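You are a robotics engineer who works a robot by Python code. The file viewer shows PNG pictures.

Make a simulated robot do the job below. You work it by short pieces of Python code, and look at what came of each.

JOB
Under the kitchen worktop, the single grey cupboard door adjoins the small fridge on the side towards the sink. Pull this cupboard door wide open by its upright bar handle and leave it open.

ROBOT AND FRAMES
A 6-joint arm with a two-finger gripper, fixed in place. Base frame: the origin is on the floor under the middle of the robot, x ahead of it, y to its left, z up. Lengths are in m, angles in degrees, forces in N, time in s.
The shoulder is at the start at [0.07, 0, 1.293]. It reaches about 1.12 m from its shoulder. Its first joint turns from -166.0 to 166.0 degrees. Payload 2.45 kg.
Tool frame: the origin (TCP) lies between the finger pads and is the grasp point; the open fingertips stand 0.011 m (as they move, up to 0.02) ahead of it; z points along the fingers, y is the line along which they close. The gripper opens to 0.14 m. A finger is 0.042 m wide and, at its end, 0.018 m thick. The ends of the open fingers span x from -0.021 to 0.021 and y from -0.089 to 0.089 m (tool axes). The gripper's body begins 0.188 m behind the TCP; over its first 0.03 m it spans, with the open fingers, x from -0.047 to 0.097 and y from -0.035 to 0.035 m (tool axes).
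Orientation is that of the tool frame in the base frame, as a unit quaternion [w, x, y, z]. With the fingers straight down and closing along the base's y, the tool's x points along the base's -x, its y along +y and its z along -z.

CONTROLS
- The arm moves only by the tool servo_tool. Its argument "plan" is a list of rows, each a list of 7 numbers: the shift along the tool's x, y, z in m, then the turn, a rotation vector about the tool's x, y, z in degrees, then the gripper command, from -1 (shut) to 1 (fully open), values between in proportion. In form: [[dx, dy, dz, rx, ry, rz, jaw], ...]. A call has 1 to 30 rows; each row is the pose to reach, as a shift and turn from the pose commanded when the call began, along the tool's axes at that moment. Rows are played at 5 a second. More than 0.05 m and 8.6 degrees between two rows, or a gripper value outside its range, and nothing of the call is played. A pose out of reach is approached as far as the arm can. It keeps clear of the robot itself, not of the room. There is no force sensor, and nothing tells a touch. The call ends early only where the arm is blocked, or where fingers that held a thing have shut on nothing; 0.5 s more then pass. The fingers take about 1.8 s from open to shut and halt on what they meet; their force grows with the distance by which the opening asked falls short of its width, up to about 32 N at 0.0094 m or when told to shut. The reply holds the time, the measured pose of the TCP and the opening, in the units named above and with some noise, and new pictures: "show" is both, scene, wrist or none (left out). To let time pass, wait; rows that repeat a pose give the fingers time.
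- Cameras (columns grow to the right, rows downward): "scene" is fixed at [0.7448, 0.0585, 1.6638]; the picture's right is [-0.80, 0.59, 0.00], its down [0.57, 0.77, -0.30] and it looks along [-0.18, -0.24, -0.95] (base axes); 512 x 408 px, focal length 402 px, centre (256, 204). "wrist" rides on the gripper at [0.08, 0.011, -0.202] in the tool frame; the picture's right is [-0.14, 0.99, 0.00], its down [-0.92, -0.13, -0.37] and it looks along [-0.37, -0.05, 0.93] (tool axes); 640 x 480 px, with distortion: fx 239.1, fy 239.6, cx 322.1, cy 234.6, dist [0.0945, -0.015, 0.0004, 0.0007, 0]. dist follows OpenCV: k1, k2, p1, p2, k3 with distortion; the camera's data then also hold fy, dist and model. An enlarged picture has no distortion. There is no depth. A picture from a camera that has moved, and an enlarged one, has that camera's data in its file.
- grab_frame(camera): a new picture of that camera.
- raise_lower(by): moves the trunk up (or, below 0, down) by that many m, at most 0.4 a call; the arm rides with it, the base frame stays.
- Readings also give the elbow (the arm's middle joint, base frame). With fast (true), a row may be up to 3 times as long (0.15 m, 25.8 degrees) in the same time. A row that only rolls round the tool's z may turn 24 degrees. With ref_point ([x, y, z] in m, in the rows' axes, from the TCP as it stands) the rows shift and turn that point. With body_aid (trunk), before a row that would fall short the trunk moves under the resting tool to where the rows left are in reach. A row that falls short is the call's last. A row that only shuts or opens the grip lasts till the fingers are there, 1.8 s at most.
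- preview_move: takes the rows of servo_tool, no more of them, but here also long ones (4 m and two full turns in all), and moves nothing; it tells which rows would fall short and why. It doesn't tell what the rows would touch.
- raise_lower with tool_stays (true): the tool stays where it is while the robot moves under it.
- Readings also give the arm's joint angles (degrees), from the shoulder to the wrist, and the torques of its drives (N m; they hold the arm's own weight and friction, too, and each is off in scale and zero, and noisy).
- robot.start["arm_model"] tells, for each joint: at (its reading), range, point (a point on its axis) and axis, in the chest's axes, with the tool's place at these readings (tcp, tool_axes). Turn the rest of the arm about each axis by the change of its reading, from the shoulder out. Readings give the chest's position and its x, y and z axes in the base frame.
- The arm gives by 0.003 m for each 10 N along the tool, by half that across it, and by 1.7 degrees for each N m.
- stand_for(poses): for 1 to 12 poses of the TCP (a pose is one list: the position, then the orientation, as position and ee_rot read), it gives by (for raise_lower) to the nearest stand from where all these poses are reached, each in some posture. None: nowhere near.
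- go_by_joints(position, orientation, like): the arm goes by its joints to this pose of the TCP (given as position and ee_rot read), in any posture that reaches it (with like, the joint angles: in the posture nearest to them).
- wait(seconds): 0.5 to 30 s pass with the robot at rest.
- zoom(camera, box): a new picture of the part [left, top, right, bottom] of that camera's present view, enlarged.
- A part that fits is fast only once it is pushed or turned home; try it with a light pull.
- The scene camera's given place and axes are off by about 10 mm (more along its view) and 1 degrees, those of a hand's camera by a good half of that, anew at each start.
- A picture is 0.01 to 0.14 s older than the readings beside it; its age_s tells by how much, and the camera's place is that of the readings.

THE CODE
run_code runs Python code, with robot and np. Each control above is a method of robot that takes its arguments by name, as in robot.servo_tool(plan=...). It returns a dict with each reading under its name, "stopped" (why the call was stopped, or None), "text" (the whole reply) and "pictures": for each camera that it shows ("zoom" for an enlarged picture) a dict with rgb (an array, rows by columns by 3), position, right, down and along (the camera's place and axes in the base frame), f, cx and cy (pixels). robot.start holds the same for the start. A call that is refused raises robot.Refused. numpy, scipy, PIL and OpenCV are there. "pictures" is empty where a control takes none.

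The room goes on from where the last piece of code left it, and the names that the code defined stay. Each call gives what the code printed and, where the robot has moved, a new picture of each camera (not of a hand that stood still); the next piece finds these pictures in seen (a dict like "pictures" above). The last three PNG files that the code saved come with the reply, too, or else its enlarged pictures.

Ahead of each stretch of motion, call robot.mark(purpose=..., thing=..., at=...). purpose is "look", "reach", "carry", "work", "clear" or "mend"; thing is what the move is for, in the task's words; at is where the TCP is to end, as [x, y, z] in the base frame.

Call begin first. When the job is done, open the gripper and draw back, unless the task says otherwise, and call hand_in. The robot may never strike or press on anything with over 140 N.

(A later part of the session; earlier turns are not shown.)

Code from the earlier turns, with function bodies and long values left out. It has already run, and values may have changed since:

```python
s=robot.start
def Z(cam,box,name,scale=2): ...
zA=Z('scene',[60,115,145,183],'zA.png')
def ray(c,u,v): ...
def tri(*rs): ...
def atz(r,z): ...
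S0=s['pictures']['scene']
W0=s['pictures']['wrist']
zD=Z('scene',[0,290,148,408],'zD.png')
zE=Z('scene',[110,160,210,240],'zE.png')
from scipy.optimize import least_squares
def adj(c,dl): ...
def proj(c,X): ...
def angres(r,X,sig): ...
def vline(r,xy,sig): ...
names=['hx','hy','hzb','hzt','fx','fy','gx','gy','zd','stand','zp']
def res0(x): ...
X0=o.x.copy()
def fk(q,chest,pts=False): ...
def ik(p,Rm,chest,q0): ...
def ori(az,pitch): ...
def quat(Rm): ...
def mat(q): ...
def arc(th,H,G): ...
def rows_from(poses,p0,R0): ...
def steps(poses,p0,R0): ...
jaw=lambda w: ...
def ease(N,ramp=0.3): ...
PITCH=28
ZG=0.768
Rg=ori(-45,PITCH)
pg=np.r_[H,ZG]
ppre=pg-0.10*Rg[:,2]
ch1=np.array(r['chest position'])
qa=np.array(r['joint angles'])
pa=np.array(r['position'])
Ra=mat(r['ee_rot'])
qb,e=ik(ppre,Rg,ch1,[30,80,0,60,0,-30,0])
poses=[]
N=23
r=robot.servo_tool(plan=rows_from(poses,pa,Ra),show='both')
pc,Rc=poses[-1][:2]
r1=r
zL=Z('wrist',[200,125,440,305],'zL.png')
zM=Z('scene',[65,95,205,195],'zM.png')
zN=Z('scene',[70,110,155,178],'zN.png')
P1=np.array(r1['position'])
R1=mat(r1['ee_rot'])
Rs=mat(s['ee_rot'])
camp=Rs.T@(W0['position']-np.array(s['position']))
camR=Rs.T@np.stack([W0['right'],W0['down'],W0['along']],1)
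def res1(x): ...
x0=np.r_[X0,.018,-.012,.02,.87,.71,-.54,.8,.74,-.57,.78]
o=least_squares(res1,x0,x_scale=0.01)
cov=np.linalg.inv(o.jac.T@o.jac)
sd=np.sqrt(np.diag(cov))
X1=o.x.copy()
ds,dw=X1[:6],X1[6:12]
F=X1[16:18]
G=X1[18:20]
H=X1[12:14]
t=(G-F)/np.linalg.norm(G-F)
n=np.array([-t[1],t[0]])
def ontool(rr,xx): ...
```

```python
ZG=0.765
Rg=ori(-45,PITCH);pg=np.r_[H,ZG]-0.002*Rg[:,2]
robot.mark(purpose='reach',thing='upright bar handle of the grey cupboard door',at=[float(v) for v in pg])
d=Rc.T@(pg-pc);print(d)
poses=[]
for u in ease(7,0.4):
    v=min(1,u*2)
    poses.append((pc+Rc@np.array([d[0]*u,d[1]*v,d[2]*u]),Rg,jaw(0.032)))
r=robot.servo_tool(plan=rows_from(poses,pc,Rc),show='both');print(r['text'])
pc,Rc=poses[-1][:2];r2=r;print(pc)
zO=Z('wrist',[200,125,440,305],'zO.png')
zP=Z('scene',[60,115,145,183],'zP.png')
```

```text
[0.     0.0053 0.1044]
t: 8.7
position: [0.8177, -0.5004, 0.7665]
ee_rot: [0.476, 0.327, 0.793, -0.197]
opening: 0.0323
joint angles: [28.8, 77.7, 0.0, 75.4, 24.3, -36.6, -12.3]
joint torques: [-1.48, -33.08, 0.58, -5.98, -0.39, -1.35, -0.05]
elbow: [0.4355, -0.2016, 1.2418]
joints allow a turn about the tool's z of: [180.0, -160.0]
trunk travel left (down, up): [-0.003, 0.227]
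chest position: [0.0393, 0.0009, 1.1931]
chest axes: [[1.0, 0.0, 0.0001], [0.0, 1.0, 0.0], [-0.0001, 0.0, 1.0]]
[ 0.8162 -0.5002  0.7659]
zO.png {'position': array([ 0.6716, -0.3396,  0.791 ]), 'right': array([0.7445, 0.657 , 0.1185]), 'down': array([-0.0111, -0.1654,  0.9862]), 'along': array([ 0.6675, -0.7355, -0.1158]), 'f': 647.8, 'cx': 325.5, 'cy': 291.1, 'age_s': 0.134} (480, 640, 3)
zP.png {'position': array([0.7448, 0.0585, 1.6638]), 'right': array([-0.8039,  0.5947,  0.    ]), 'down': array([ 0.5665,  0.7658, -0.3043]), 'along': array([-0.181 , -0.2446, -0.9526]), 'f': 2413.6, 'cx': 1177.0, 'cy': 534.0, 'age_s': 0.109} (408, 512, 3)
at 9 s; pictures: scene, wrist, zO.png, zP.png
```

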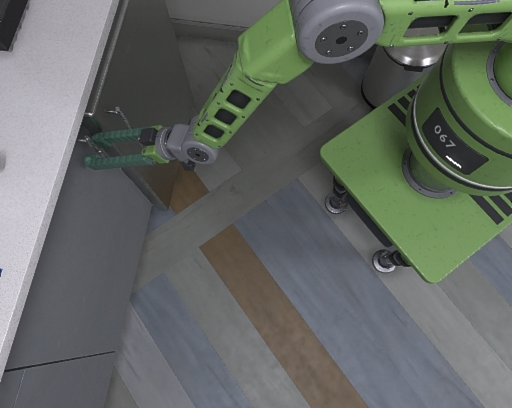

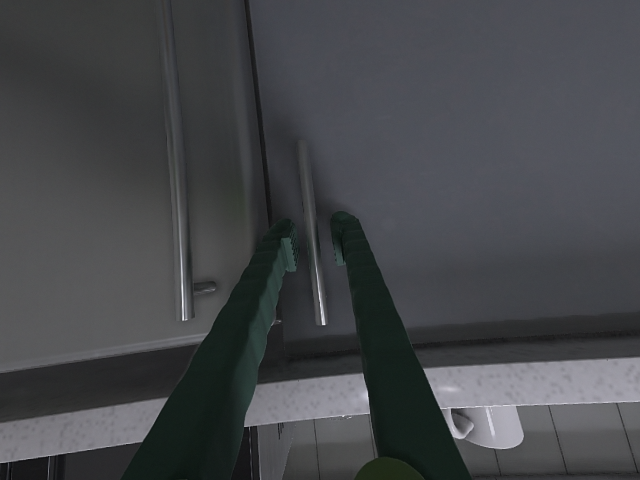

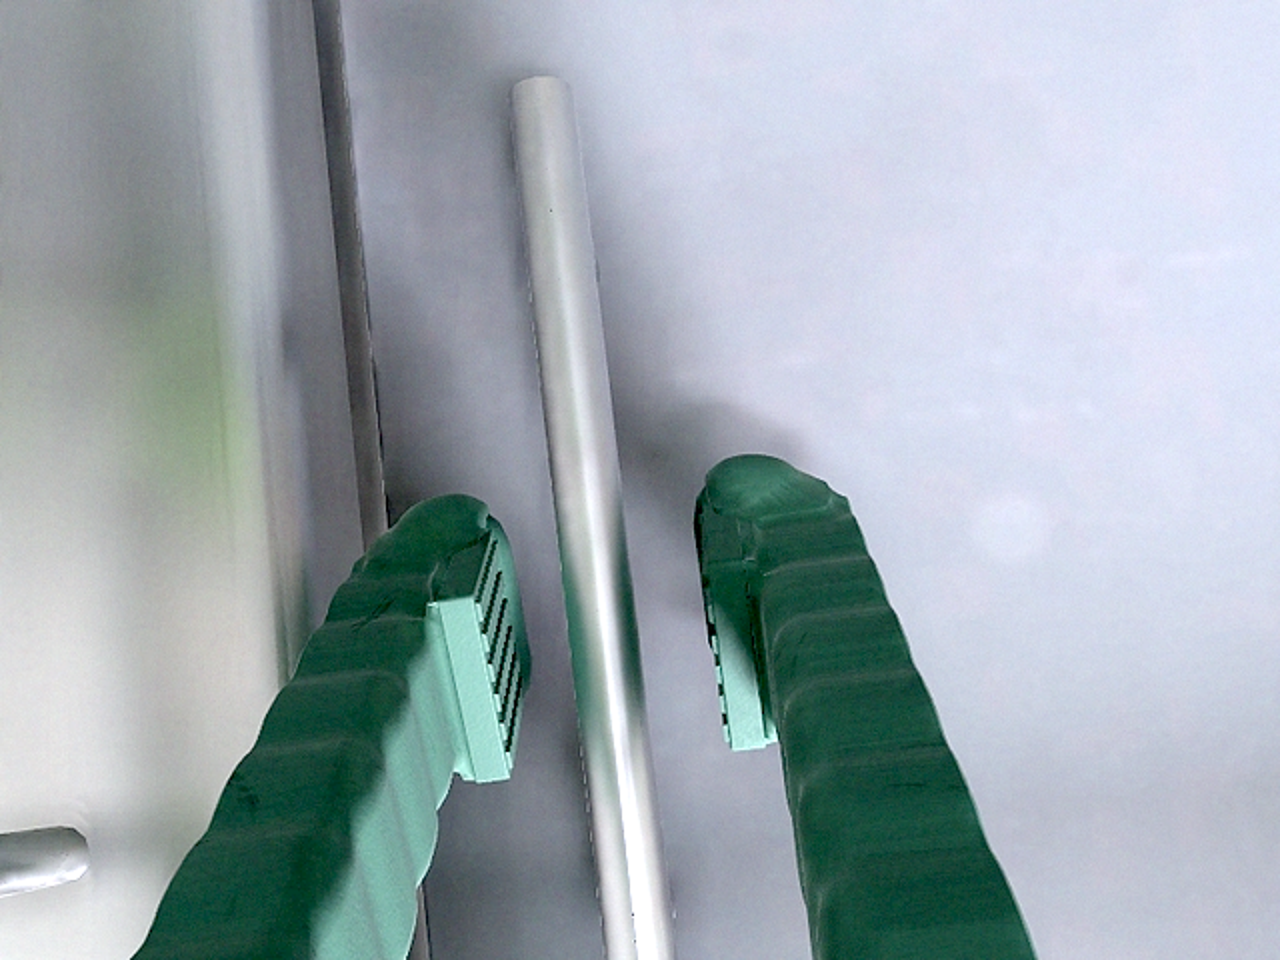

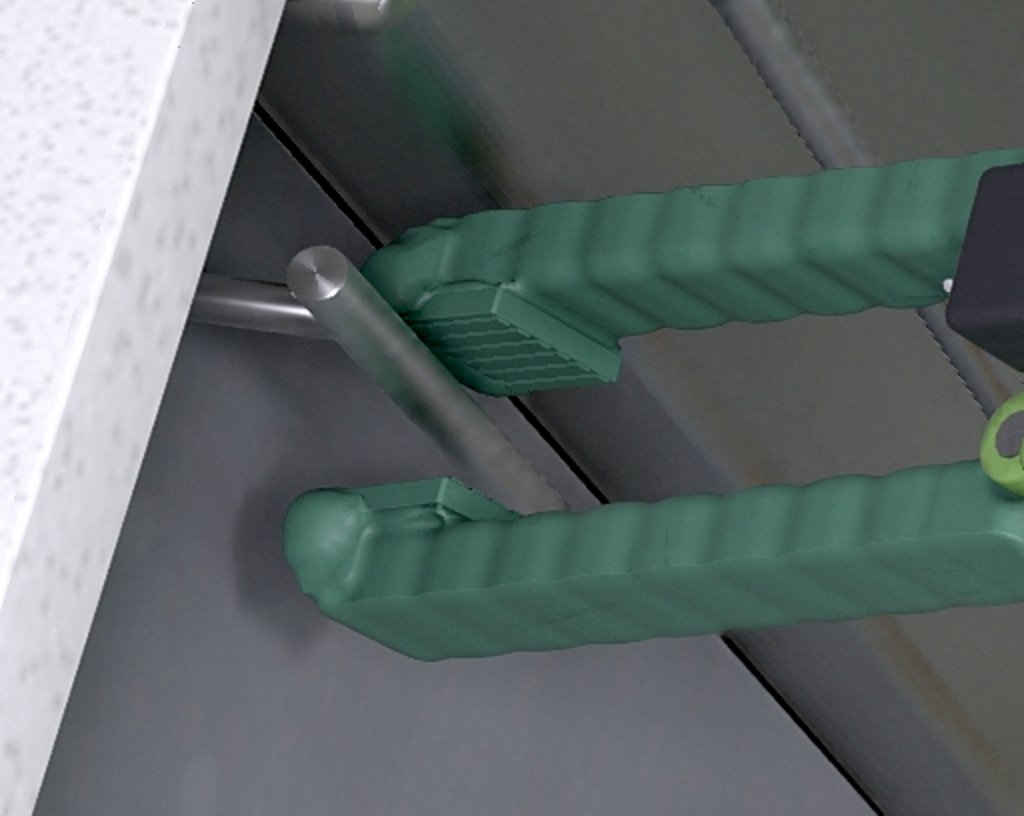

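```python
pg2=pc-0.0012*Rc[:,1]
r=robot.servo_tool(plan=rows_from([(pg2,Rc,jaw(0.032)),(pg2,Rc,-1)],pc,Rc));print(r['text'])
pc=pg2;r3=r
if 0.006<r['opening']<0.016:
    Gh=G-0.005*n-0.002*t
    H0=pc[:2].copy();Zc=pc[2]
    azf=lambda th:float(np.interp(th,[0,8,16,25,35,55,70,80,90],[-45,-51,-55,-57.5,-59,-59,-56,-52.5,-48]))
    robot.mark(purpose='work',thing='grey cupboard door, pulled open by its bar handle',at=[*map(float,arc(88,H0,Gh)),float(Zc)])
    poses=[(np.r_[arc(35*u,H0,Gh),Zc],ori(azf(35*u),PITCH),-1) for u in ease(17,0.35)]
    print(steps(poses,pc,Rc))
    r=robot.servo_tool(plan=rows_from(poses,pc,Rc),show='both');print(r['text'])
    pc,Rc=poses[-1][:2];r4=r;print(pc,quat(Rc))
    zQ=Z('wrist',[170,120,470,345],'zQ.png')
    u,v=proj(adj(S0,ds),pc);zR=Z('scene',[int(u-42),int(v-34),int(u+43),int(v+34)],'zR.png')
```

```text
t: 9.9
position: [0.8165, -0.5009, 0.7673]
ee_rot: [0.476, 0.326, 0.793, -0.196]
opening: 0.0101
joint angles: [28.9, 77.7, 0.0, 75.5, 23.9, -36.6, -12.0]
joint torques: [0.29, -32.69, 0.57, -5.69, 0.14, -1.5, -0.09]
elbow: [0.4331, -0.203, 1.2402]
joints allow a turn about the tool's z of: [180.0, -160.0]
trunk travel left (down, up): [-0.003, 0.227]
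chest position: [0.0395, 0.001, 1.1931]
chest axes: [[1.0, 0.0, -0.0001], [0.0, 1.0, -0.0001], [0.0001, 0.0001, 1.0]]
[0.0242 1.9176]
t: 13.7
position: [0.6988, -0.222, 0.7672]
ee_rot: [0.448, 0.423, 0.746, -0.254]
opening: 0.0083
joint angles: [-2.5, 70.3, 0.0, 104.0, 64.5, -59.5, -5.9]
joint torques: [-1.9, -27.44, 0.64, -1.93, -0.25, -1.27, -0.07]
elbow: [0.4752, 0.017, 1.2956]
joints allow a turn about the tool's z of: [170.0, -160.0]
trunk travel left (down, up): [-0.003, 0.227]
chest position: [0.0394, 0.0008, 1.1931]
chest axes: [[1.0, 0.0, 0.0], [0.0, 1.0, 0.0001], [0.0, -0.0001, 1.0]]
[ 0.6979 -0.2219  0.7659] [0.44826632212388645, 0.4220893738160133, 0.7460404425395122, -0.25361688243604513]
zQ.png {'position': array([ 0.5949, -0.0306,  0.7903]), 'right': array([0.8829, 0.4531, 0.1234]), 'down': array([-0.0566, -0.1582,  0.9858]), 'along': array([ 0.4662, -0.8773, -0.1141]), 'f': 521.0, 'cx': 324.5, 'cy': 244.4, 'age_s': 0.125} (480, 640, 3)
zR.png {'position': array([0.7448, 0.0585, 1.6638]), 'right': array([-0.8039,  0.5947,  0.    ]), 'down': array([ 0.5665,  0.7658, -0.3043]), 'along': array([-0.181 , -0.2446, -0.9526]), 'f': 2413.6, 'cx': 577.0, 'cy': 156.0, 'age_s': 0.133} (408, 512, 3)
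at 14 s; pictures: scene, wrist, zQ.png, zR.png
```

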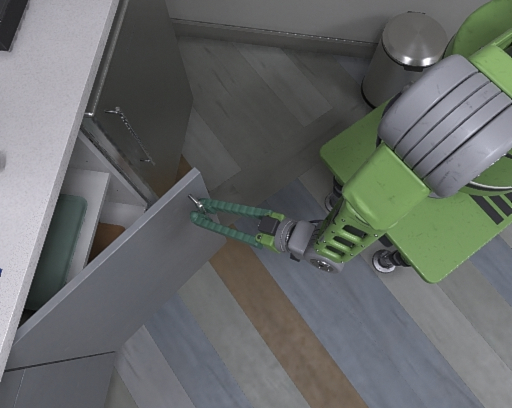

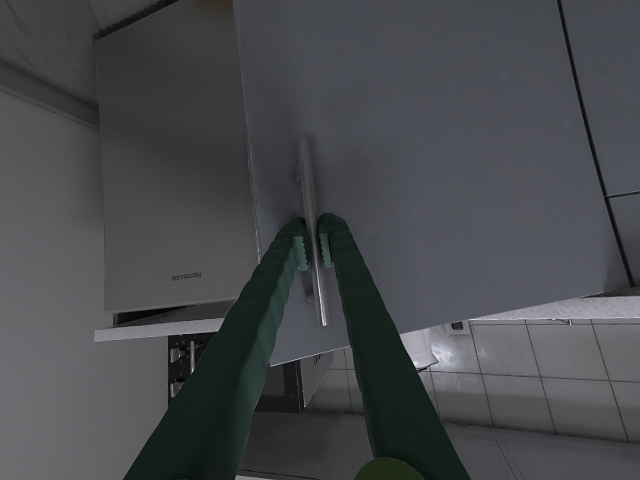

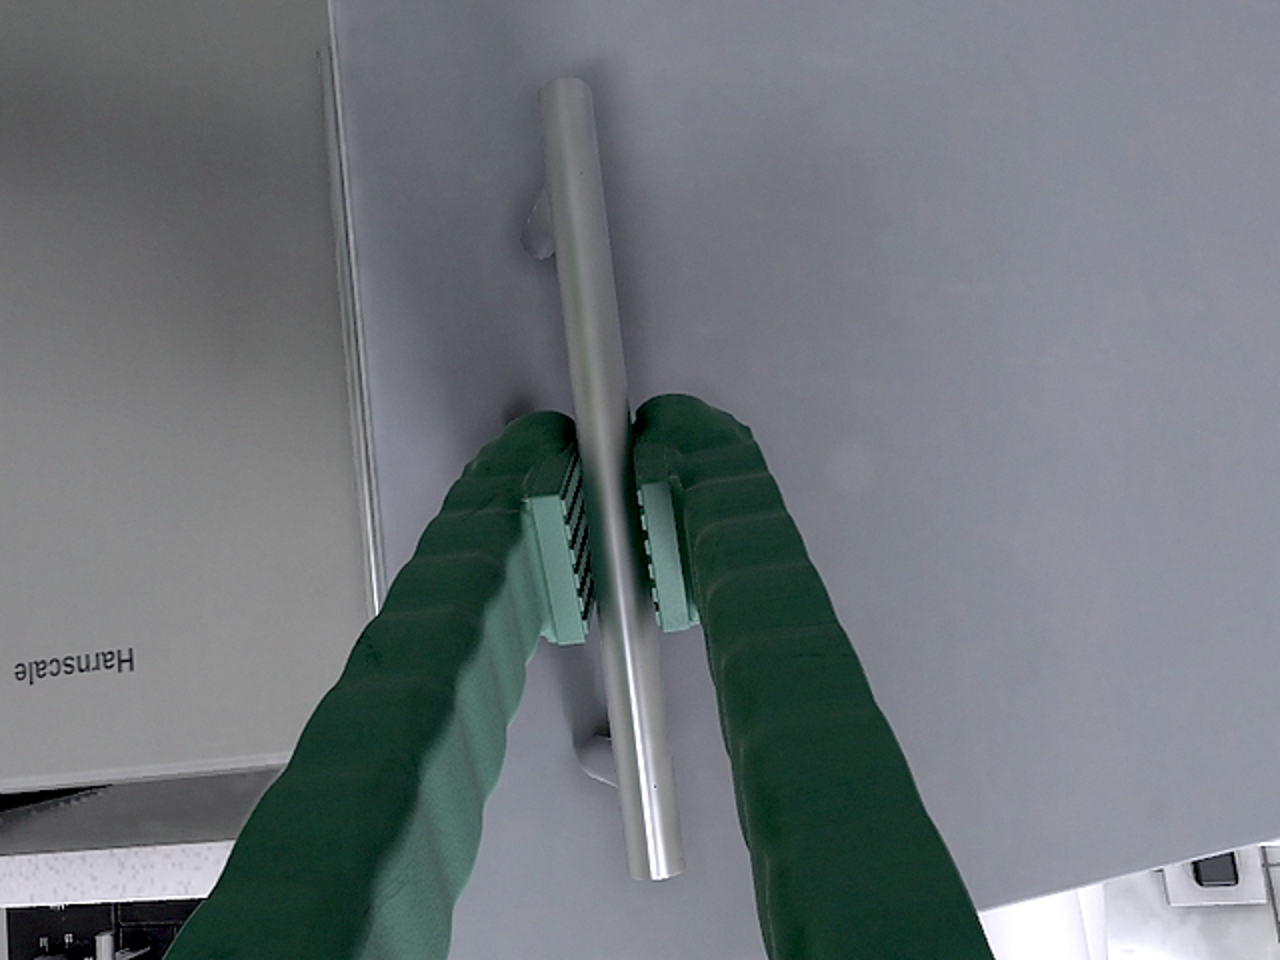

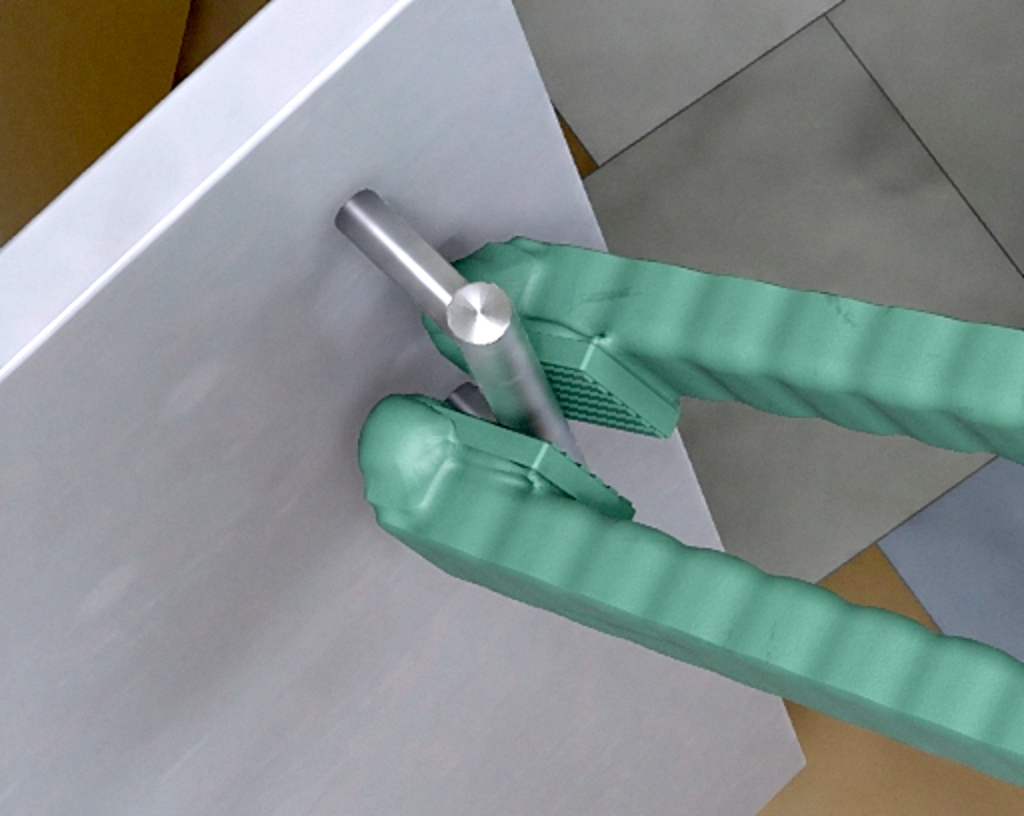

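```python
hzb,hzt,zd,ztop=X1[14],X1[15],X1[20],X1[26]
def intool(P,r):
    return mat(r['ee_rot']).T@(P-np.array(r['position']))
Hn=atz(ray(adj(zR,ds),479/2,313/2),hzt);print('bar now',Hn,tri(ray(adj(zR,ds),479/2,313/2),ray(adj(zQ,dw),656/2,873/2)))
print('bar in tool',Rc.T@(np.r_[Hn[:2],Zc]-pc), 'at start',Rg.T@(np.r_[H,Zc]-pg2))
Fn=atz(ray(adj(zR,ds),806/2,763/2),zd);print('door bottom corner',Fn,np.linalg.norm(Fn[:2]-G),np.linalg.norm(F-G))
a=atz(ray(adj(zR,ds),412/2,0),ztop);b=atz(ray(adj(zR,ds),0,378/2),ztop);print('top edge dir',np.degrees(np.arctan2(*(b-a)[1::-1])))
print('radius',np.linalg.norm(H-Gh),np.linalg.norm(Hn[:2]-Gh))
zS=Z('scene',[0,300,135,408],'zS.png')
zT=Z('scene',[150,150,235,218],'zT.png')
zU=Z('scene',[0,110,260,330],'zU.png')
```

```text
bar now [ 0.6964 -0.2195  0.8358] (array([ 0.6958, -0.2193,  0.8371]), [0.0007, 0.0007])
bar in tool [ 0.0013 -0.     -0.0025] at start [-0.0008  0.0012  0.0016]
door bottom corner [ 0.657  -0.2627  0.1477] 0.5480043261762811 0.546132462465791
top edge dir 9.621155261782308
radius 0.5022725735981997 0.5048810431305304
zS.png {'position': array([0.7448, 0.0585, 1.6638]), 'right': array([-0.8039,  0.5947,  0.    ]), 'down': array([ 0.5665,  0.7658, -0.3043]), 'along': array([-0.181 , -0.2446, -0.9526]), 'f': 1519.7, 'cx': 967.1, 'cy': -362.7, 'age_s': 0.133} (408, 512, 3)
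zT.png {'position': array([0.7448, 0.0585, 1.6638]), 'right': array([-0.8039,  0.5947,  0.    ]), 'down': array([ 0.5665,  0.7658, -0.3043]), 'along': array([-0.181 , -0.2446, -0.9526]), 'f': 2413.6, 'cx': 637.0, 'cy': 324.0, 'age_s': 0.133} (408, 512, 3)
zU.png {'position': array([0.7448, 0.0585, 1.6638]), 'right': array([-0.8039,  0.5947,  0.    ]), 'down': array([ 0.5665,  0.7658, -0.3043]), 'along': array([-0.181 , -0.2446, -0.9526]), 'f': 746.0, 'cx': 474.8, 'cy': 174.3, 'age_s': 0.133} (408, 512, 3)
at 14 s; pictures: zS.png, zT.png, zU.png
```

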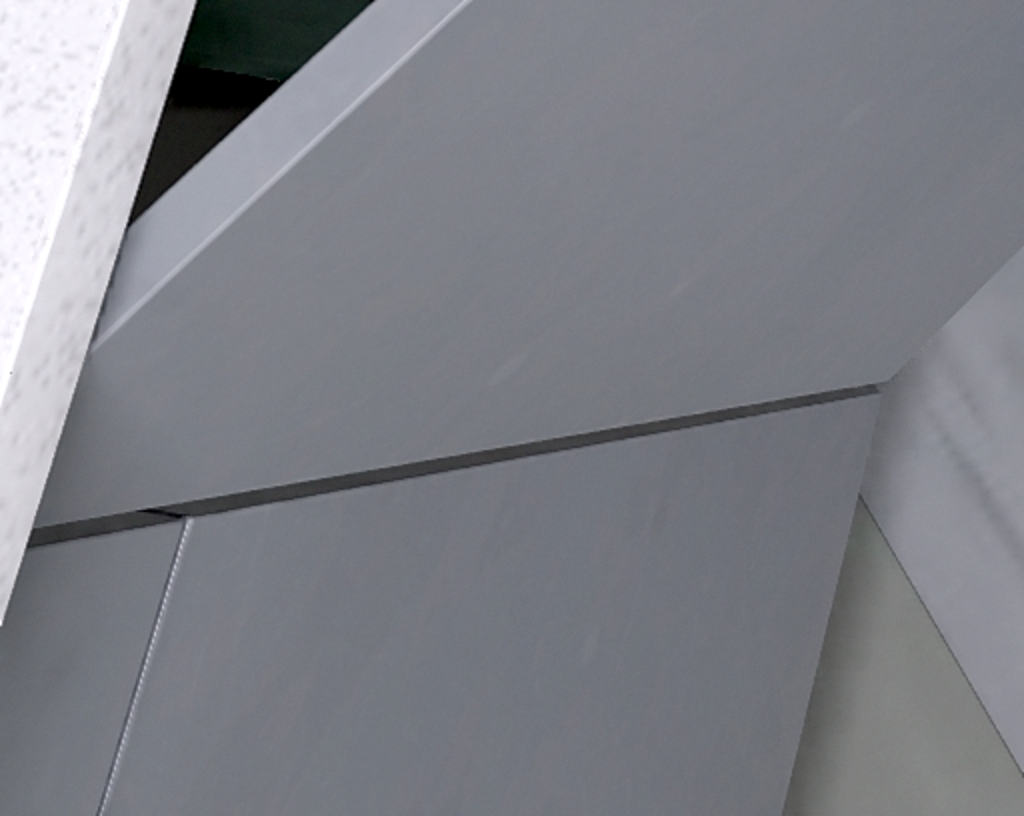

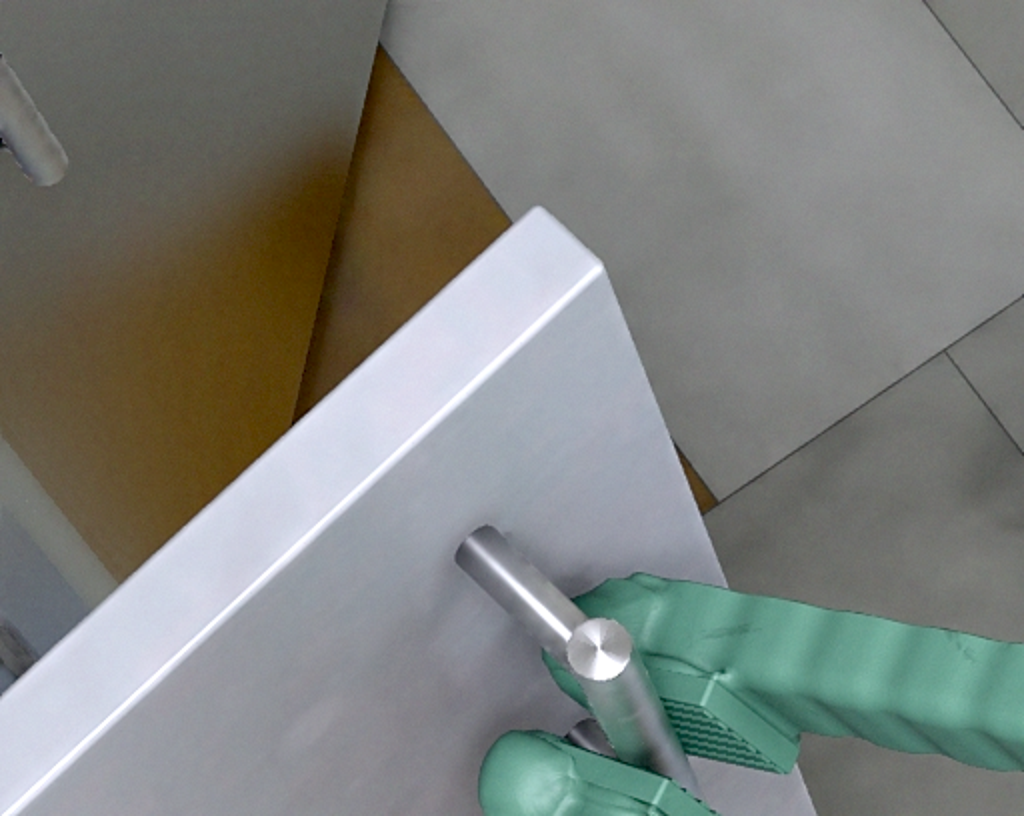

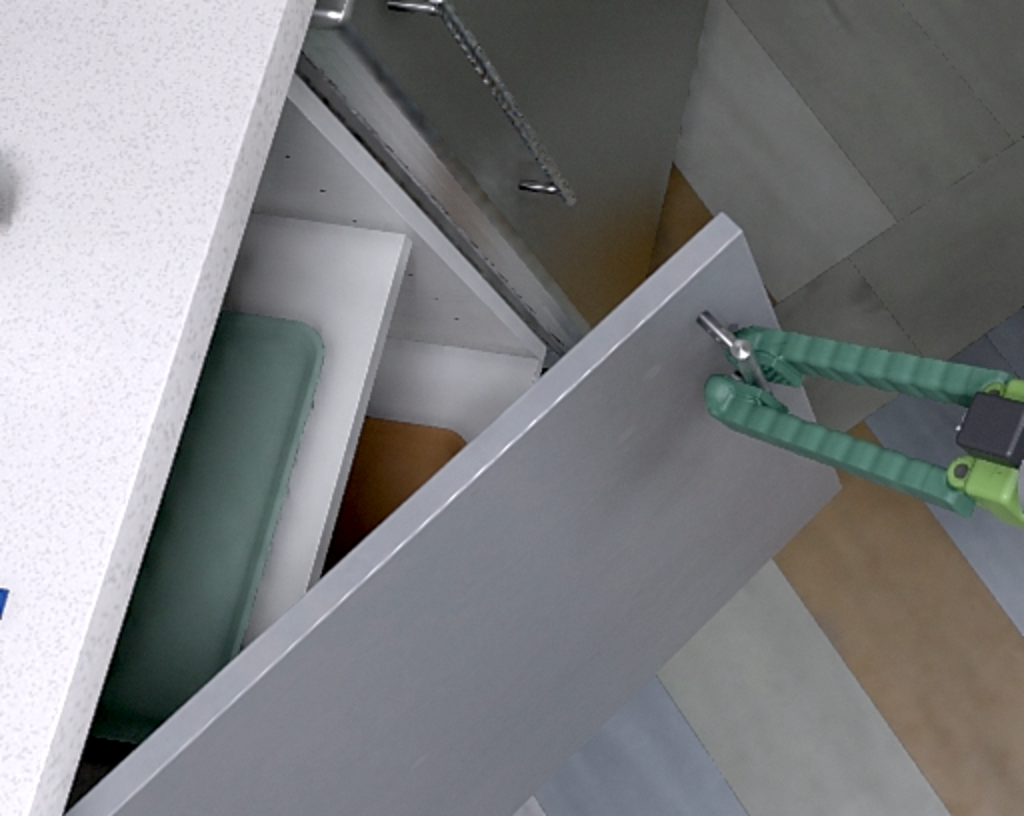

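```python
SZ=lambda c,u,v,z,k=2:atz(ray(adj(c,ds),u/k,v/k),z)[:2]
A0=np.array([SZ(zD,808,419,zd),SZ(zE,430,455,zd),SZ(zA,317,273,hzt)])
A1=np.array([SZ(zS,888,381,zd),SZ(zR,806,763,zd),SZ(zR,479,313,hzt)])
def rigid(A,B):
    a,b=A-A.mean(0),B-B.mean(0)
    th=np.arctan2((a[:,0]*b[:,1]-a[:,1]*b[:,0]).sum(),(a*b).sum())
    R=np.array([[np.cos(th),-np.sin(th)],[np.sin(th),np.cos(th)]]);tt=B.mean(0)-R@A.mean(0)
    return np.degrees(th),np.linalg.solve(np.eye(2)-R,tt),(A@R.T+tt-B)
th,C,e=rigid(A0,A1);print(th,C,e,'rel G',(C-G)@t,(C-G)@n)
print('corner shift',(A1[0]-A0[0])@t,(A1[0]-A0[0])@n)
Ft=SZ(zT,603,266,ztop);E=SZ(zS,95,350,ztop);tn=(E-Ft)/np.linalg.norm(E-Ft);nn=np.array([-tn[1],tn[0]])
print(Ft,np.degrees(np.arctan2(tn[1],tn[0])),'standoff',(Hn[:2]-Ft)@nn,(Hn[:2]-Ft)@tn)
P1,R1=pc,Rc
for nm,c,uv,xx in [('padA back',zR,(583,368),-.0156),('padB back',zR,(547,443),-.0156),('tipB',zR,(360,445),-.012),('outerA corner',zR,(525,238),-.017),('outerB corner',zR,(385,522),-.017),('outerA2',zR,(800,290),-.017),('outerA3',zR,(1020,330),-.017)]:
    print(nm,ontool(ray(adj(c,ds),uv[0]/2,uv[1]/2),xx))
```

```text
-35.29739906918613 [ 1.1988 -0.1675] [[ 0.0014  0.0001]
 [ 0.0004  0.0001]
 [-0.0018 -0.0002]] rel G 0.0030879297504158485 0.0008203124973696908
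corner shift -0.0009365677045604107 0.002329502860728701
[ 0.6591 -0.2651] 9.998692392092247 standoff 0.03842351872676709 0.04468873562401378
padA back [-0.0156 -0.0077 -0.0241]
padB back [-0.0156  0.0082 -0.0241]
tipB [-0.012   0.0177  0.0216]
outerA corner [-0.017  -0.0293  0.0021]
outerB corner [-0.017   0.0319  0.0026]
outerA2 [-0.017  -0.0325 -0.0648]
outerA3 [-0.017  -0.0352 -0.1145]
at 14 s; pictures: none, as the robot has not moved
```

```python
C=G+0.001*t
H35=pc[:2].copy();TH0=35.3
poses=[(np.r_[arc((72-TH0)*u,H35,C),Zc],ori(azf(TH0+(72-TH0)*u),PITCH),-1) for u in ease(15,0.25)]
print(steps(poses,pc,Rc))
rows=rows_from(poses,pc,Rc)
pv=robot.preview_move(plan=rows)['text'];print(pv)
if 'every row' in pv:
    robot.mark(purpose='work',thing='grey cupboard door, pulled open by its bar handle',at=[*map(float,arc(89-TH0,H35,C)),float(Zc)])
    r=robot.servo_tool(plan=rows,show='both');print(r['text'])
    pc,Rc=poses[-1][:2];r5=r;print(pc,quat(Rc))
    zV=Z('wrist',[170,120,470,345],'zV.png')
    u,v=proj(adj(S0,ds),pc);v=min(v,373);zW=Z('scene',[int(u-42),int(v-34),int(u+43),int(v+34)],'zW.png')
```

```text
[0.0262 0.5961]
every row is in reach
t: 17.1
position: [0.7691, 0.0866, 0.7668]
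ee_rot: [0.459, 0.401, 0.755, -0.242]
opening: 0.0083
joint angles: [-30.7, 78.4, 0.0, 74.2, 100.5, -64.3, -30.5]
joint torques: [-9.02, -26.84, 0.53, -0.77, 1.61, 0.84, -0.13]
elbow: [0.4277, 0.2087, 1.2366]
joints allow a turn about the tool's z of: [200.0, -140.0]
trunk travel left (down, up): [-0.003, 0.227]
chest position: [0.0398, 0.0006, 1.1931]
chest axes: [[1.0, 0.0, -0.0004], [0.0, 1.0, 0.0003], [0.0004, -0.0003, 1.0]]
[0.7657 0.0873 0.7659] [0.4562201807016728, 0.3977849581834263, 0.7592778861760398, -0.23901331621394578]
zV.png {'position': array([0.6565, 0.2707, 0.7883]), 'right': array([0.8563, 0.5008, 0.126 ]), 'down': array([-0.0543, -0.1552,  0.9864]), 'along': array([ 0.5135, -0.8516, -0.1058]), 'f': 521.0, 'cx': 324.5, 'cy': 244.4, 'age_s': 0.108} (480, 640, 3)
zW.png {'position': array([0.7448, 0.0585, 1.6638]), 'right': array([-0.8039,  0.5947,  0.    ]), 'down': array([ 0.5665,  0.7658, -0.3043]), 'along': array([-0.181 , -0.2446, -0.9526]), 'f': 2413.6, 'cx': 247.0, 'cy': -642.0, 'age_s': 0.116} (408, 512, 3)
at 17 s; pictures: scene, wrist, zV.png, zW.png
```

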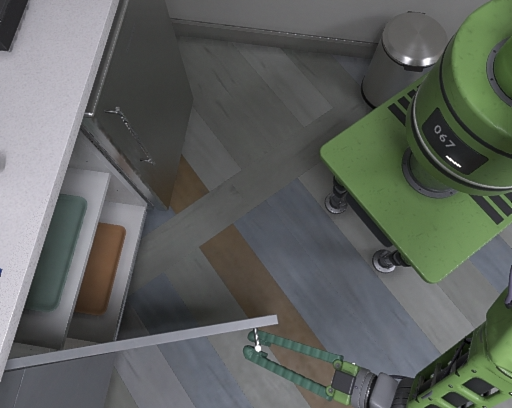

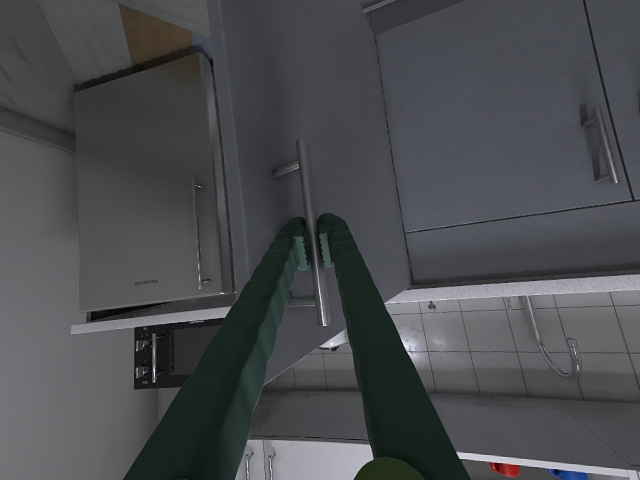

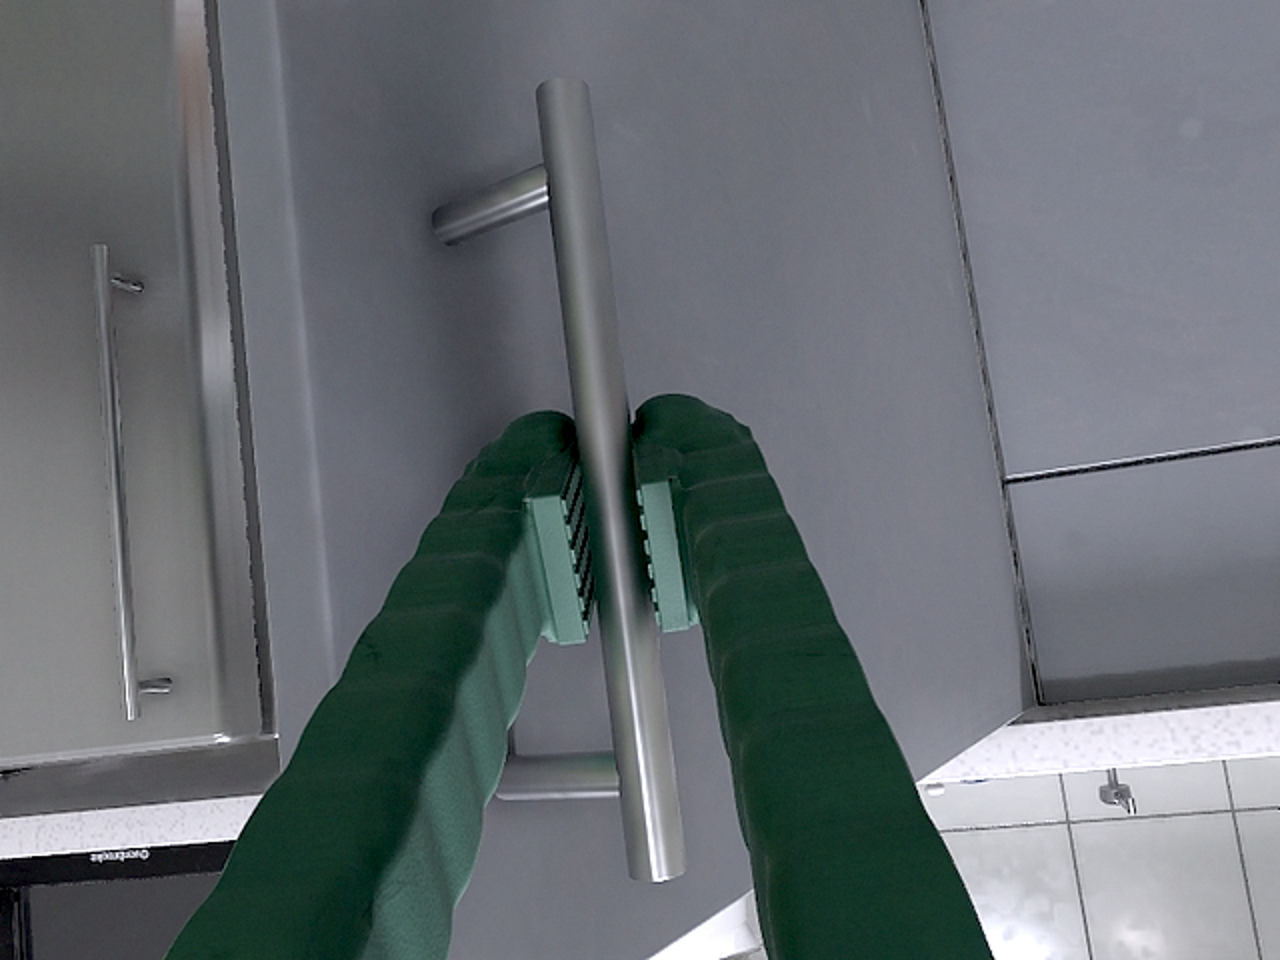

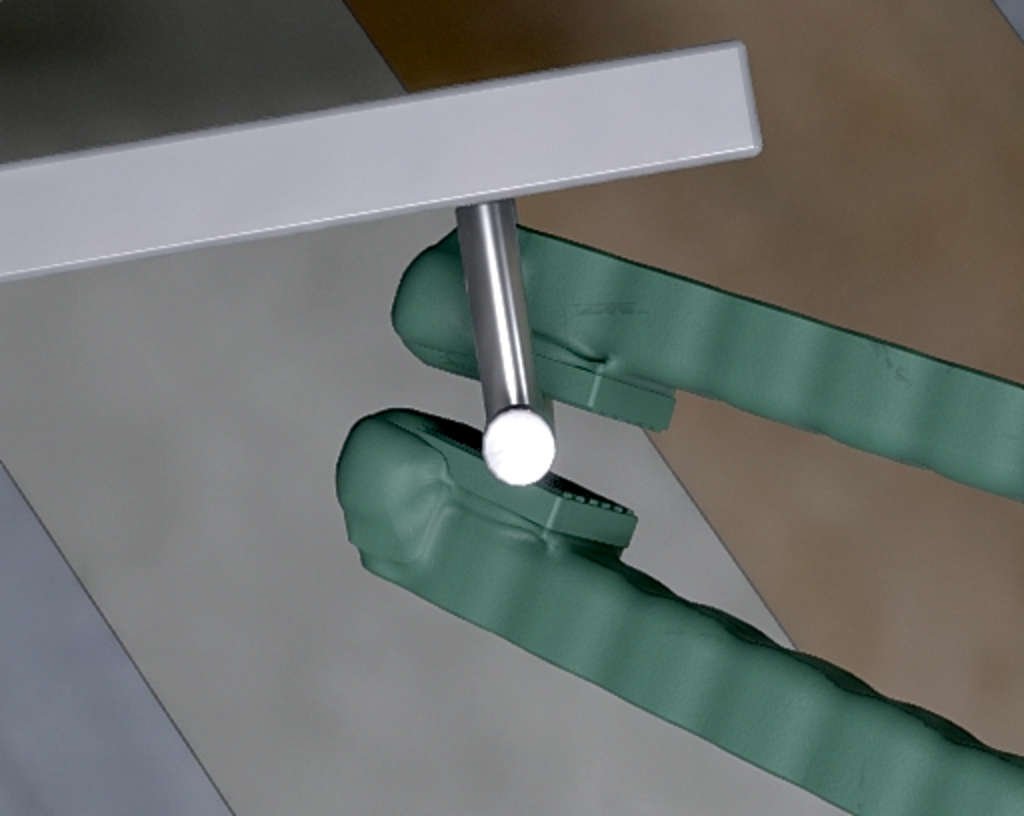

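```python
H72=SZ(zW,519,448,hzt);Ft=SZ(zW,762,155,ztop);E=SZ(zW,0,281,ztop)
ang=45.2-np.degrees(np.arctan2(*(E-Ft)[::-1]));print('angle',ang,'bar',H72,np.linalg.norm(H72-C),np.linalg.norm(H-C),np.linalg.norm(Hn[:2]-C))
Hc=pc[:2].copy();TH1=88.0
poses=[]
for k,u in enumerate(ease(12,0.45)):
    th=72+(TH1-72)*u;p=arc(th-72,Hc,C);rad=(p-C)/np.linalg.norm(p-C)
    p=p-rad*(0.0028*min(1,(k+1)/3)+0.0017*u)
    poses.append((np.r_[p,Zc],ori(azf(th),PITCH),-1))
print(steps(poses,pc,Rc))
rows=rows_from(poses,pc,Rc)
pv=robot.preview_move(plan=rows)['text'];print(pv)
if 'every row' in pv and abs(ang-72)<1.2:
    robot.mark(purpose='work',thing='grey cupboard door, pulled open by its bar handle',at=[float(v) for v in poses[-1][0]])
    r=robot.servo_tool(plan=rows,show='both');print(r['text'])
    pc,Rc=poses[-1][:2];r6=r;print(pc,quat(Rc))
    zX=Z('wrist',[170,120,470,345],'zX.png')
    zY=Z('scene',[0,260,185,408],'zY.png')
```

```text
angle 72.14914740128162 bar [0.7666 0.0902] 0.503443328759152 0.5048806764894422 0.5039808867220112
[0.0172 0.889 ]
every row is in reach
t: 19.7
position: [0.8565, 0.1918, 0.7674]
ee_rot: [0.47, 0.358, 0.778, -0.215]
opening: 0.0083
joint angles: [-34.1, 91.6, 0.0, 40.2, 107.6, -67.4, -53.3]
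joint torques: [-6.98, -30.69, 0.52, -5.92, 0.29, 0.98, -0.15]
elbow: [0.4126, 0.2326, 1.1431]
joints allow a turn about the tool's z of: [220.0, -120.0]
trunk travel left (down, up): [-0.003, 0.227]
chest position: [0.0392, 0.0005, 1.1931]
chest axes: [[1.0, 0.0, 0.0002], [0.0, 1.0, 0.0004], [-0.0002, -0.0004, 1.0]]
[0.8563 0.1932 0.7659] [0.4688509088794891, 0.35478068331438284, 0.7802989479295259, -0.21317374099530095]
zX.png {'position': array([0.7243, 0.3638, 0.7888]), 'right': array([0.794 , 0.595 , 0.1245]), 'down': array([-0.0333, -0.162 ,  0.9862]), 'along': array([ 0.6071, -0.7872, -0.1088]), 'f': 521.0, 'cx': 324.5, 'cy': 244.4, 'age_s': 0.104} (480, 640, 3)
zY.png {'position': array([0.7448, 0.0585, 1.6638]), 'right': array([-0.8039,  0.5947,  0.    ]), 'down': array([ 0.5665,  0.7658, -0.3043]), 'along': array([-0.181 , -0.2446, -0.9526]), 'f': 1109.0, 'cx': 705.7, 'cy': -154.4, 'age_s': 0.113} (408, 512, 3)
at 20 s; pictures: scene, wrist, zX.png, zY.png
```

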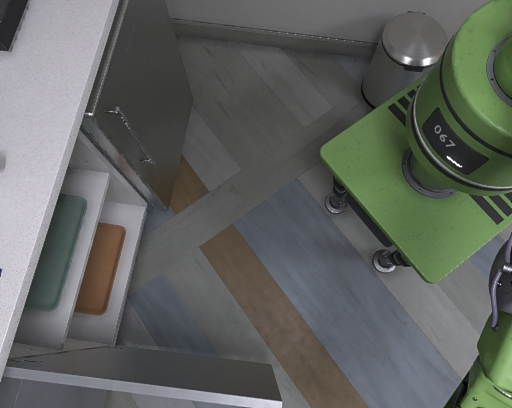

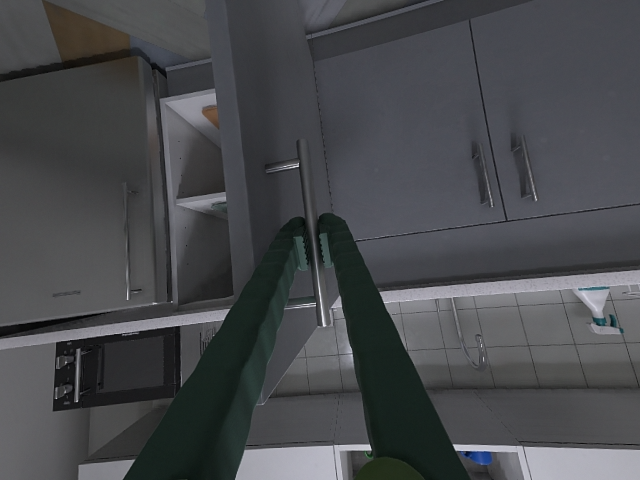

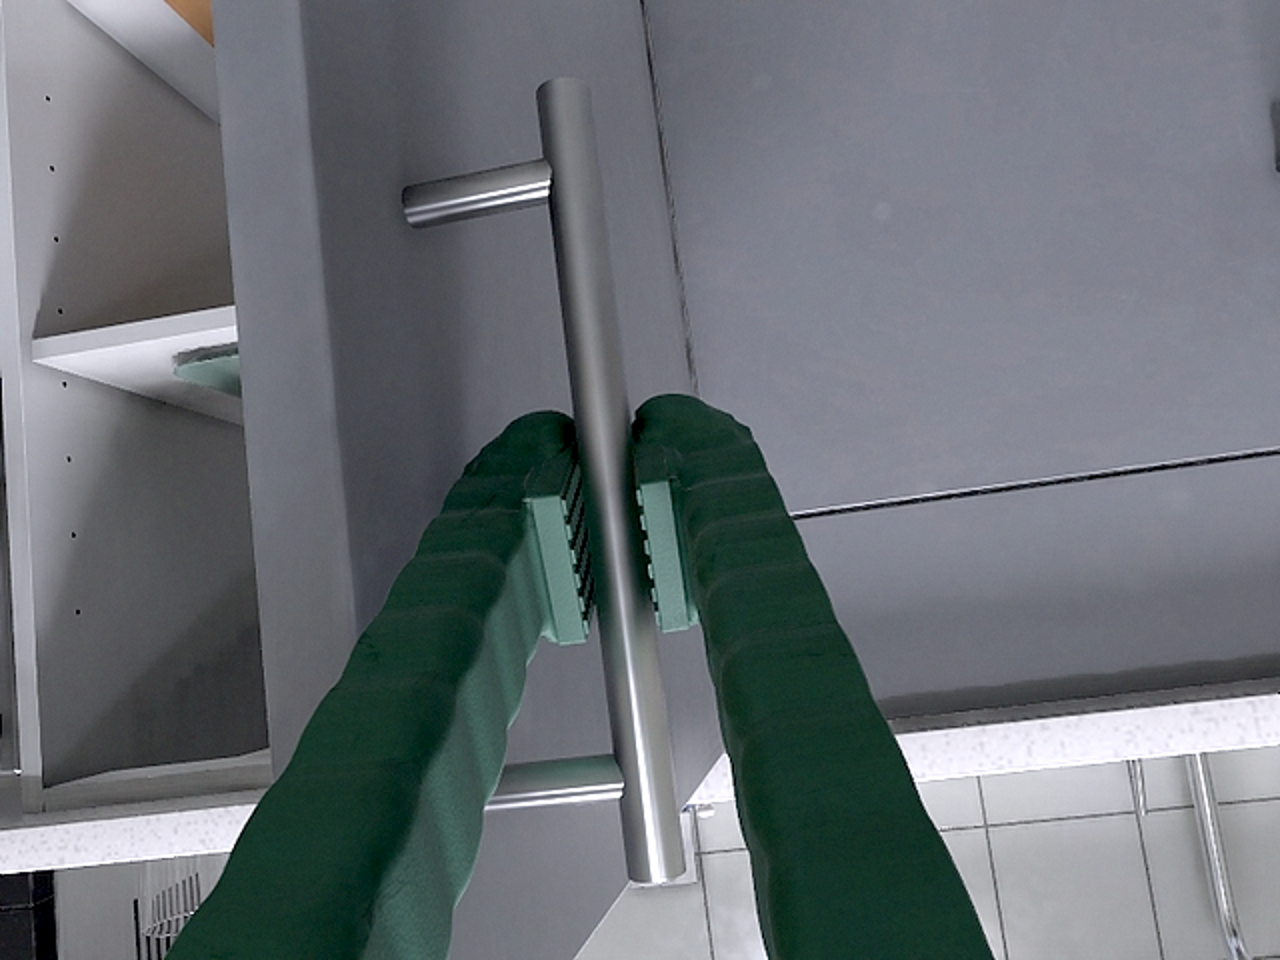

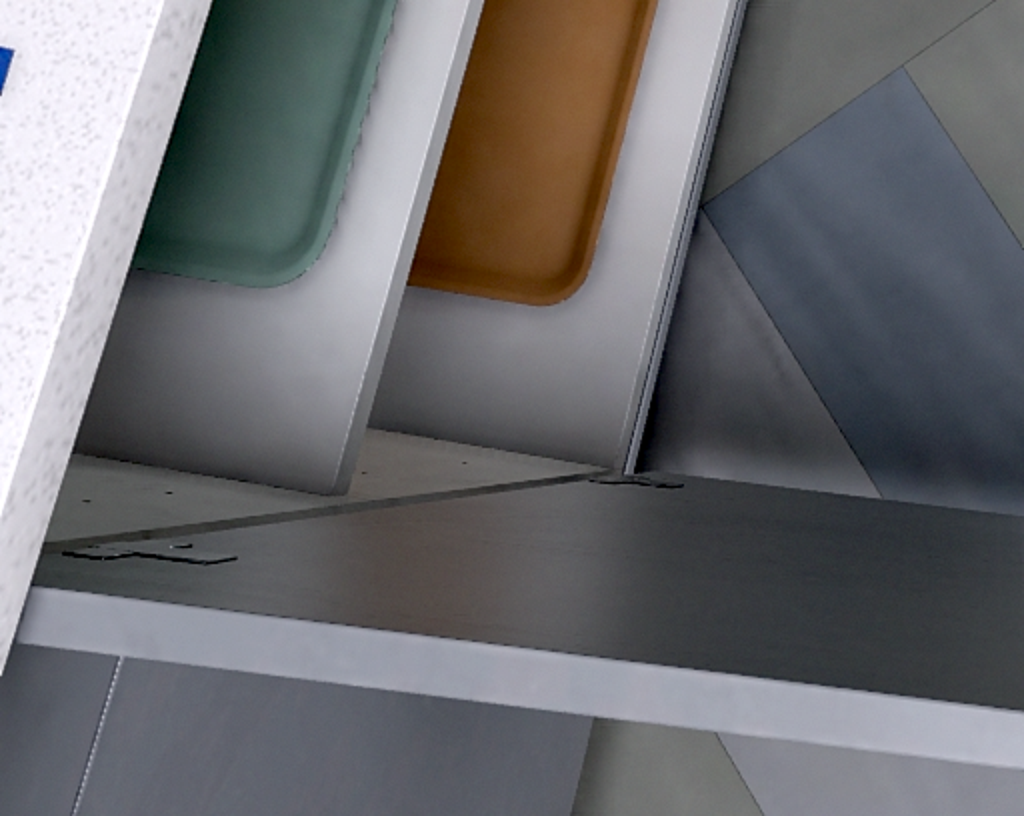

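```python
a=SZ(zY,1024,711,ztop);b=SZ(zY,33,587,ztop);print('angle',45.2-np.degrees(np.arctan2(*(b-a)[::-1])))
p0=pc+0.0008*Rc[:,1]
poses=[(p0,Rc,jaw(0.020))]*4
ds_=0.20*ease(14,0.5)
k0=next(i for i,d in enumerate(ds_) if d>0.10)
for i,d in enumerate(ds_):
    w=0.020 if i<k0 else 0.020+0.12*(i-k0+1)/(len(ds_)-k0)
    poses.append((p0-d*Rc[:,2],Rc,min(1,jaw(w))))
rows=rows_from(poses,pc,Rc);print(np.array(rows)[:,[1,2,6]].T)
pv=robot.preview_move(plan=rows)['text'];print(pv)
if 'every row' in pv:
    robot.mark(purpose='clear',thing='bar handle of the open cupboard door',at=[float(v) for v in poses[-1][0]])
    r=robot.servo_tool(plan=[[0,0,0,0,0,0,jaw(0.020)]]);print(r['text'])
    if r['opening']>0.017:
        r=robot.servo_tool(plan=rows[4:],show='both');print(r['text'])
        pc,Rc=poses[-1][:2]
    zZ=Z('scene',[0,260,185,408],'zZ.png')
```

```text
angle 87.59865883112664
[[ 0.0008  0.0008  0.0008  0.0008  0.0008  0.0008  0.0008  0.0008  0.0008
   0.0008  0.0008  0.0008  0.0008  0.0008  0.0008  0.0008  0.0008  0.0008]
 [ 0.      0.      0.      0.     -0.0025 -0.0099 -0.0218 -0.0377 -0.0566
  -0.0777 -0.1    -0.1223 -0.1434 -0.1623 -0.1782 -0.1901 -0.1975 -0.2   ]
 [-0.7143 -0.7143 -0.7143 -0.7143 -0.7143 -0.7143 -0.7143 -0.7143 -0.7143
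  -0.7143 -0.7143 -0.4694 -0.2245  0.0204  0.2653  0.5102  0.7551  1.    ]]
every row is in reach
t: 20.5
position: [0.8568, 0.1933, 0.7643]
ee_rot: [0.471, 0.355, 0.779, -0.214]
opening: 0.0205
joint angles: [-34.2, 91.4, 0.0, 41.0, 107.2, -66.9, -52.8]
joint torques: [-1.63, -34.51, 0.6, -7.41, -1.21, -0.73, -0.03]
elbow: [0.4121, 0.231, 1.1425]
joints allow a turn about the tool's z of: [220.0, -120.0]
trunk travel left (down, up): [-0.003, 0.227]
chest position: [0.0394, 0.0008, 1.193]
chest axes: [[1.0, 0.0, 0.0], [0.0, 1.0, 0.0001], [0.0, -0.0001, 1.0]]
t: 23.9
position: [0.7404, 0.3279, 0.8602]
ee_rot: [0.469, 0.356, 0.779, -0.216]
opening: 0.1301
joint angles: [-48.1, 78.4, 0.0, 53.7, 115.6, -76.7, -49.3]
joint torques: [-1.81, -33.33, 0.56, -7.37, -1.08, -0.93, -0.11]
elbow: [0.3506, 0.3107, 1.239]
joints allow a turn about the tool's z of: [220.0, -120.0]
trunk travel left (down, up): [-0.003, 0.227]
chest position: [0.0393, 0.0008, 1.1931]
chest axes: [[1.0, 0.0, 0.0001], [0.0, 1.0, 0.0001], [-0.0001, -0.0001, 1.0]]
zZ.png {'position': array([0.7448, 0.0585, 1.6638]), 'right': array([-0.8039,  0.5947,  0.    ]), 'down': array([ 0.5665,  0.7658, -0.3043]), 'along': array([-0.181 , -0.2446, -0.9526]), 'f': 1109.0, 'cx': 705.7, 'cy': -154.4, 'age_s': 0.11} (408, 512, 3)
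at 24 s; pictures: scene, wrist, zZ.png
```

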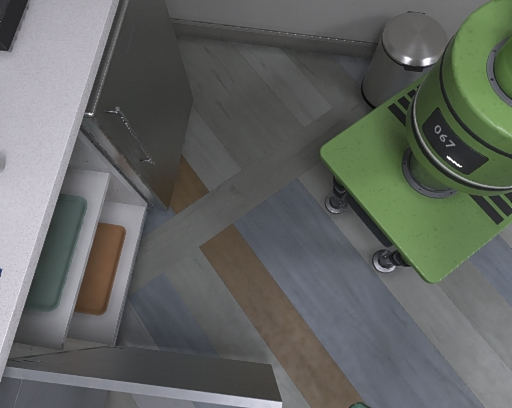

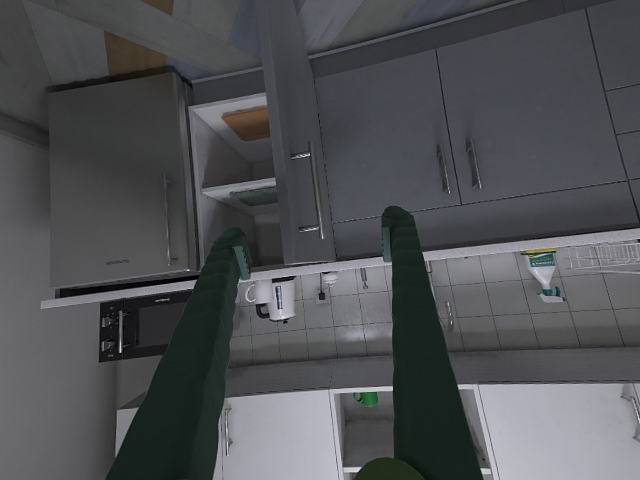

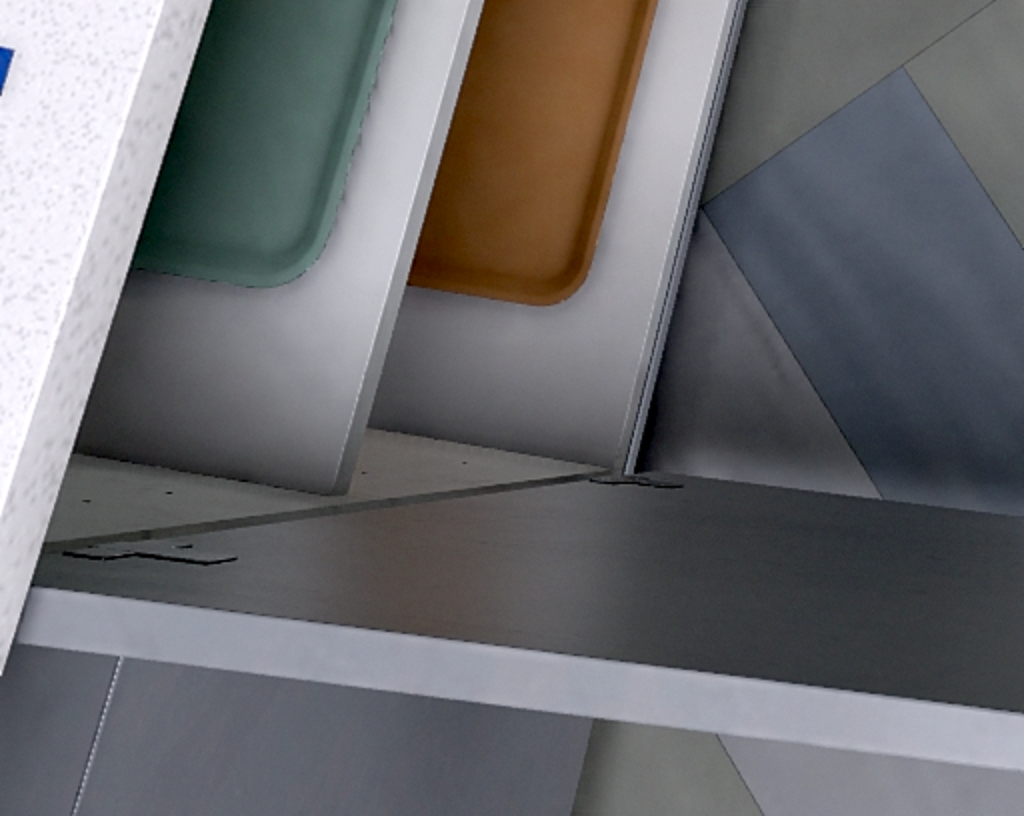

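Request:
hand_in()

```text
Handed in.
```

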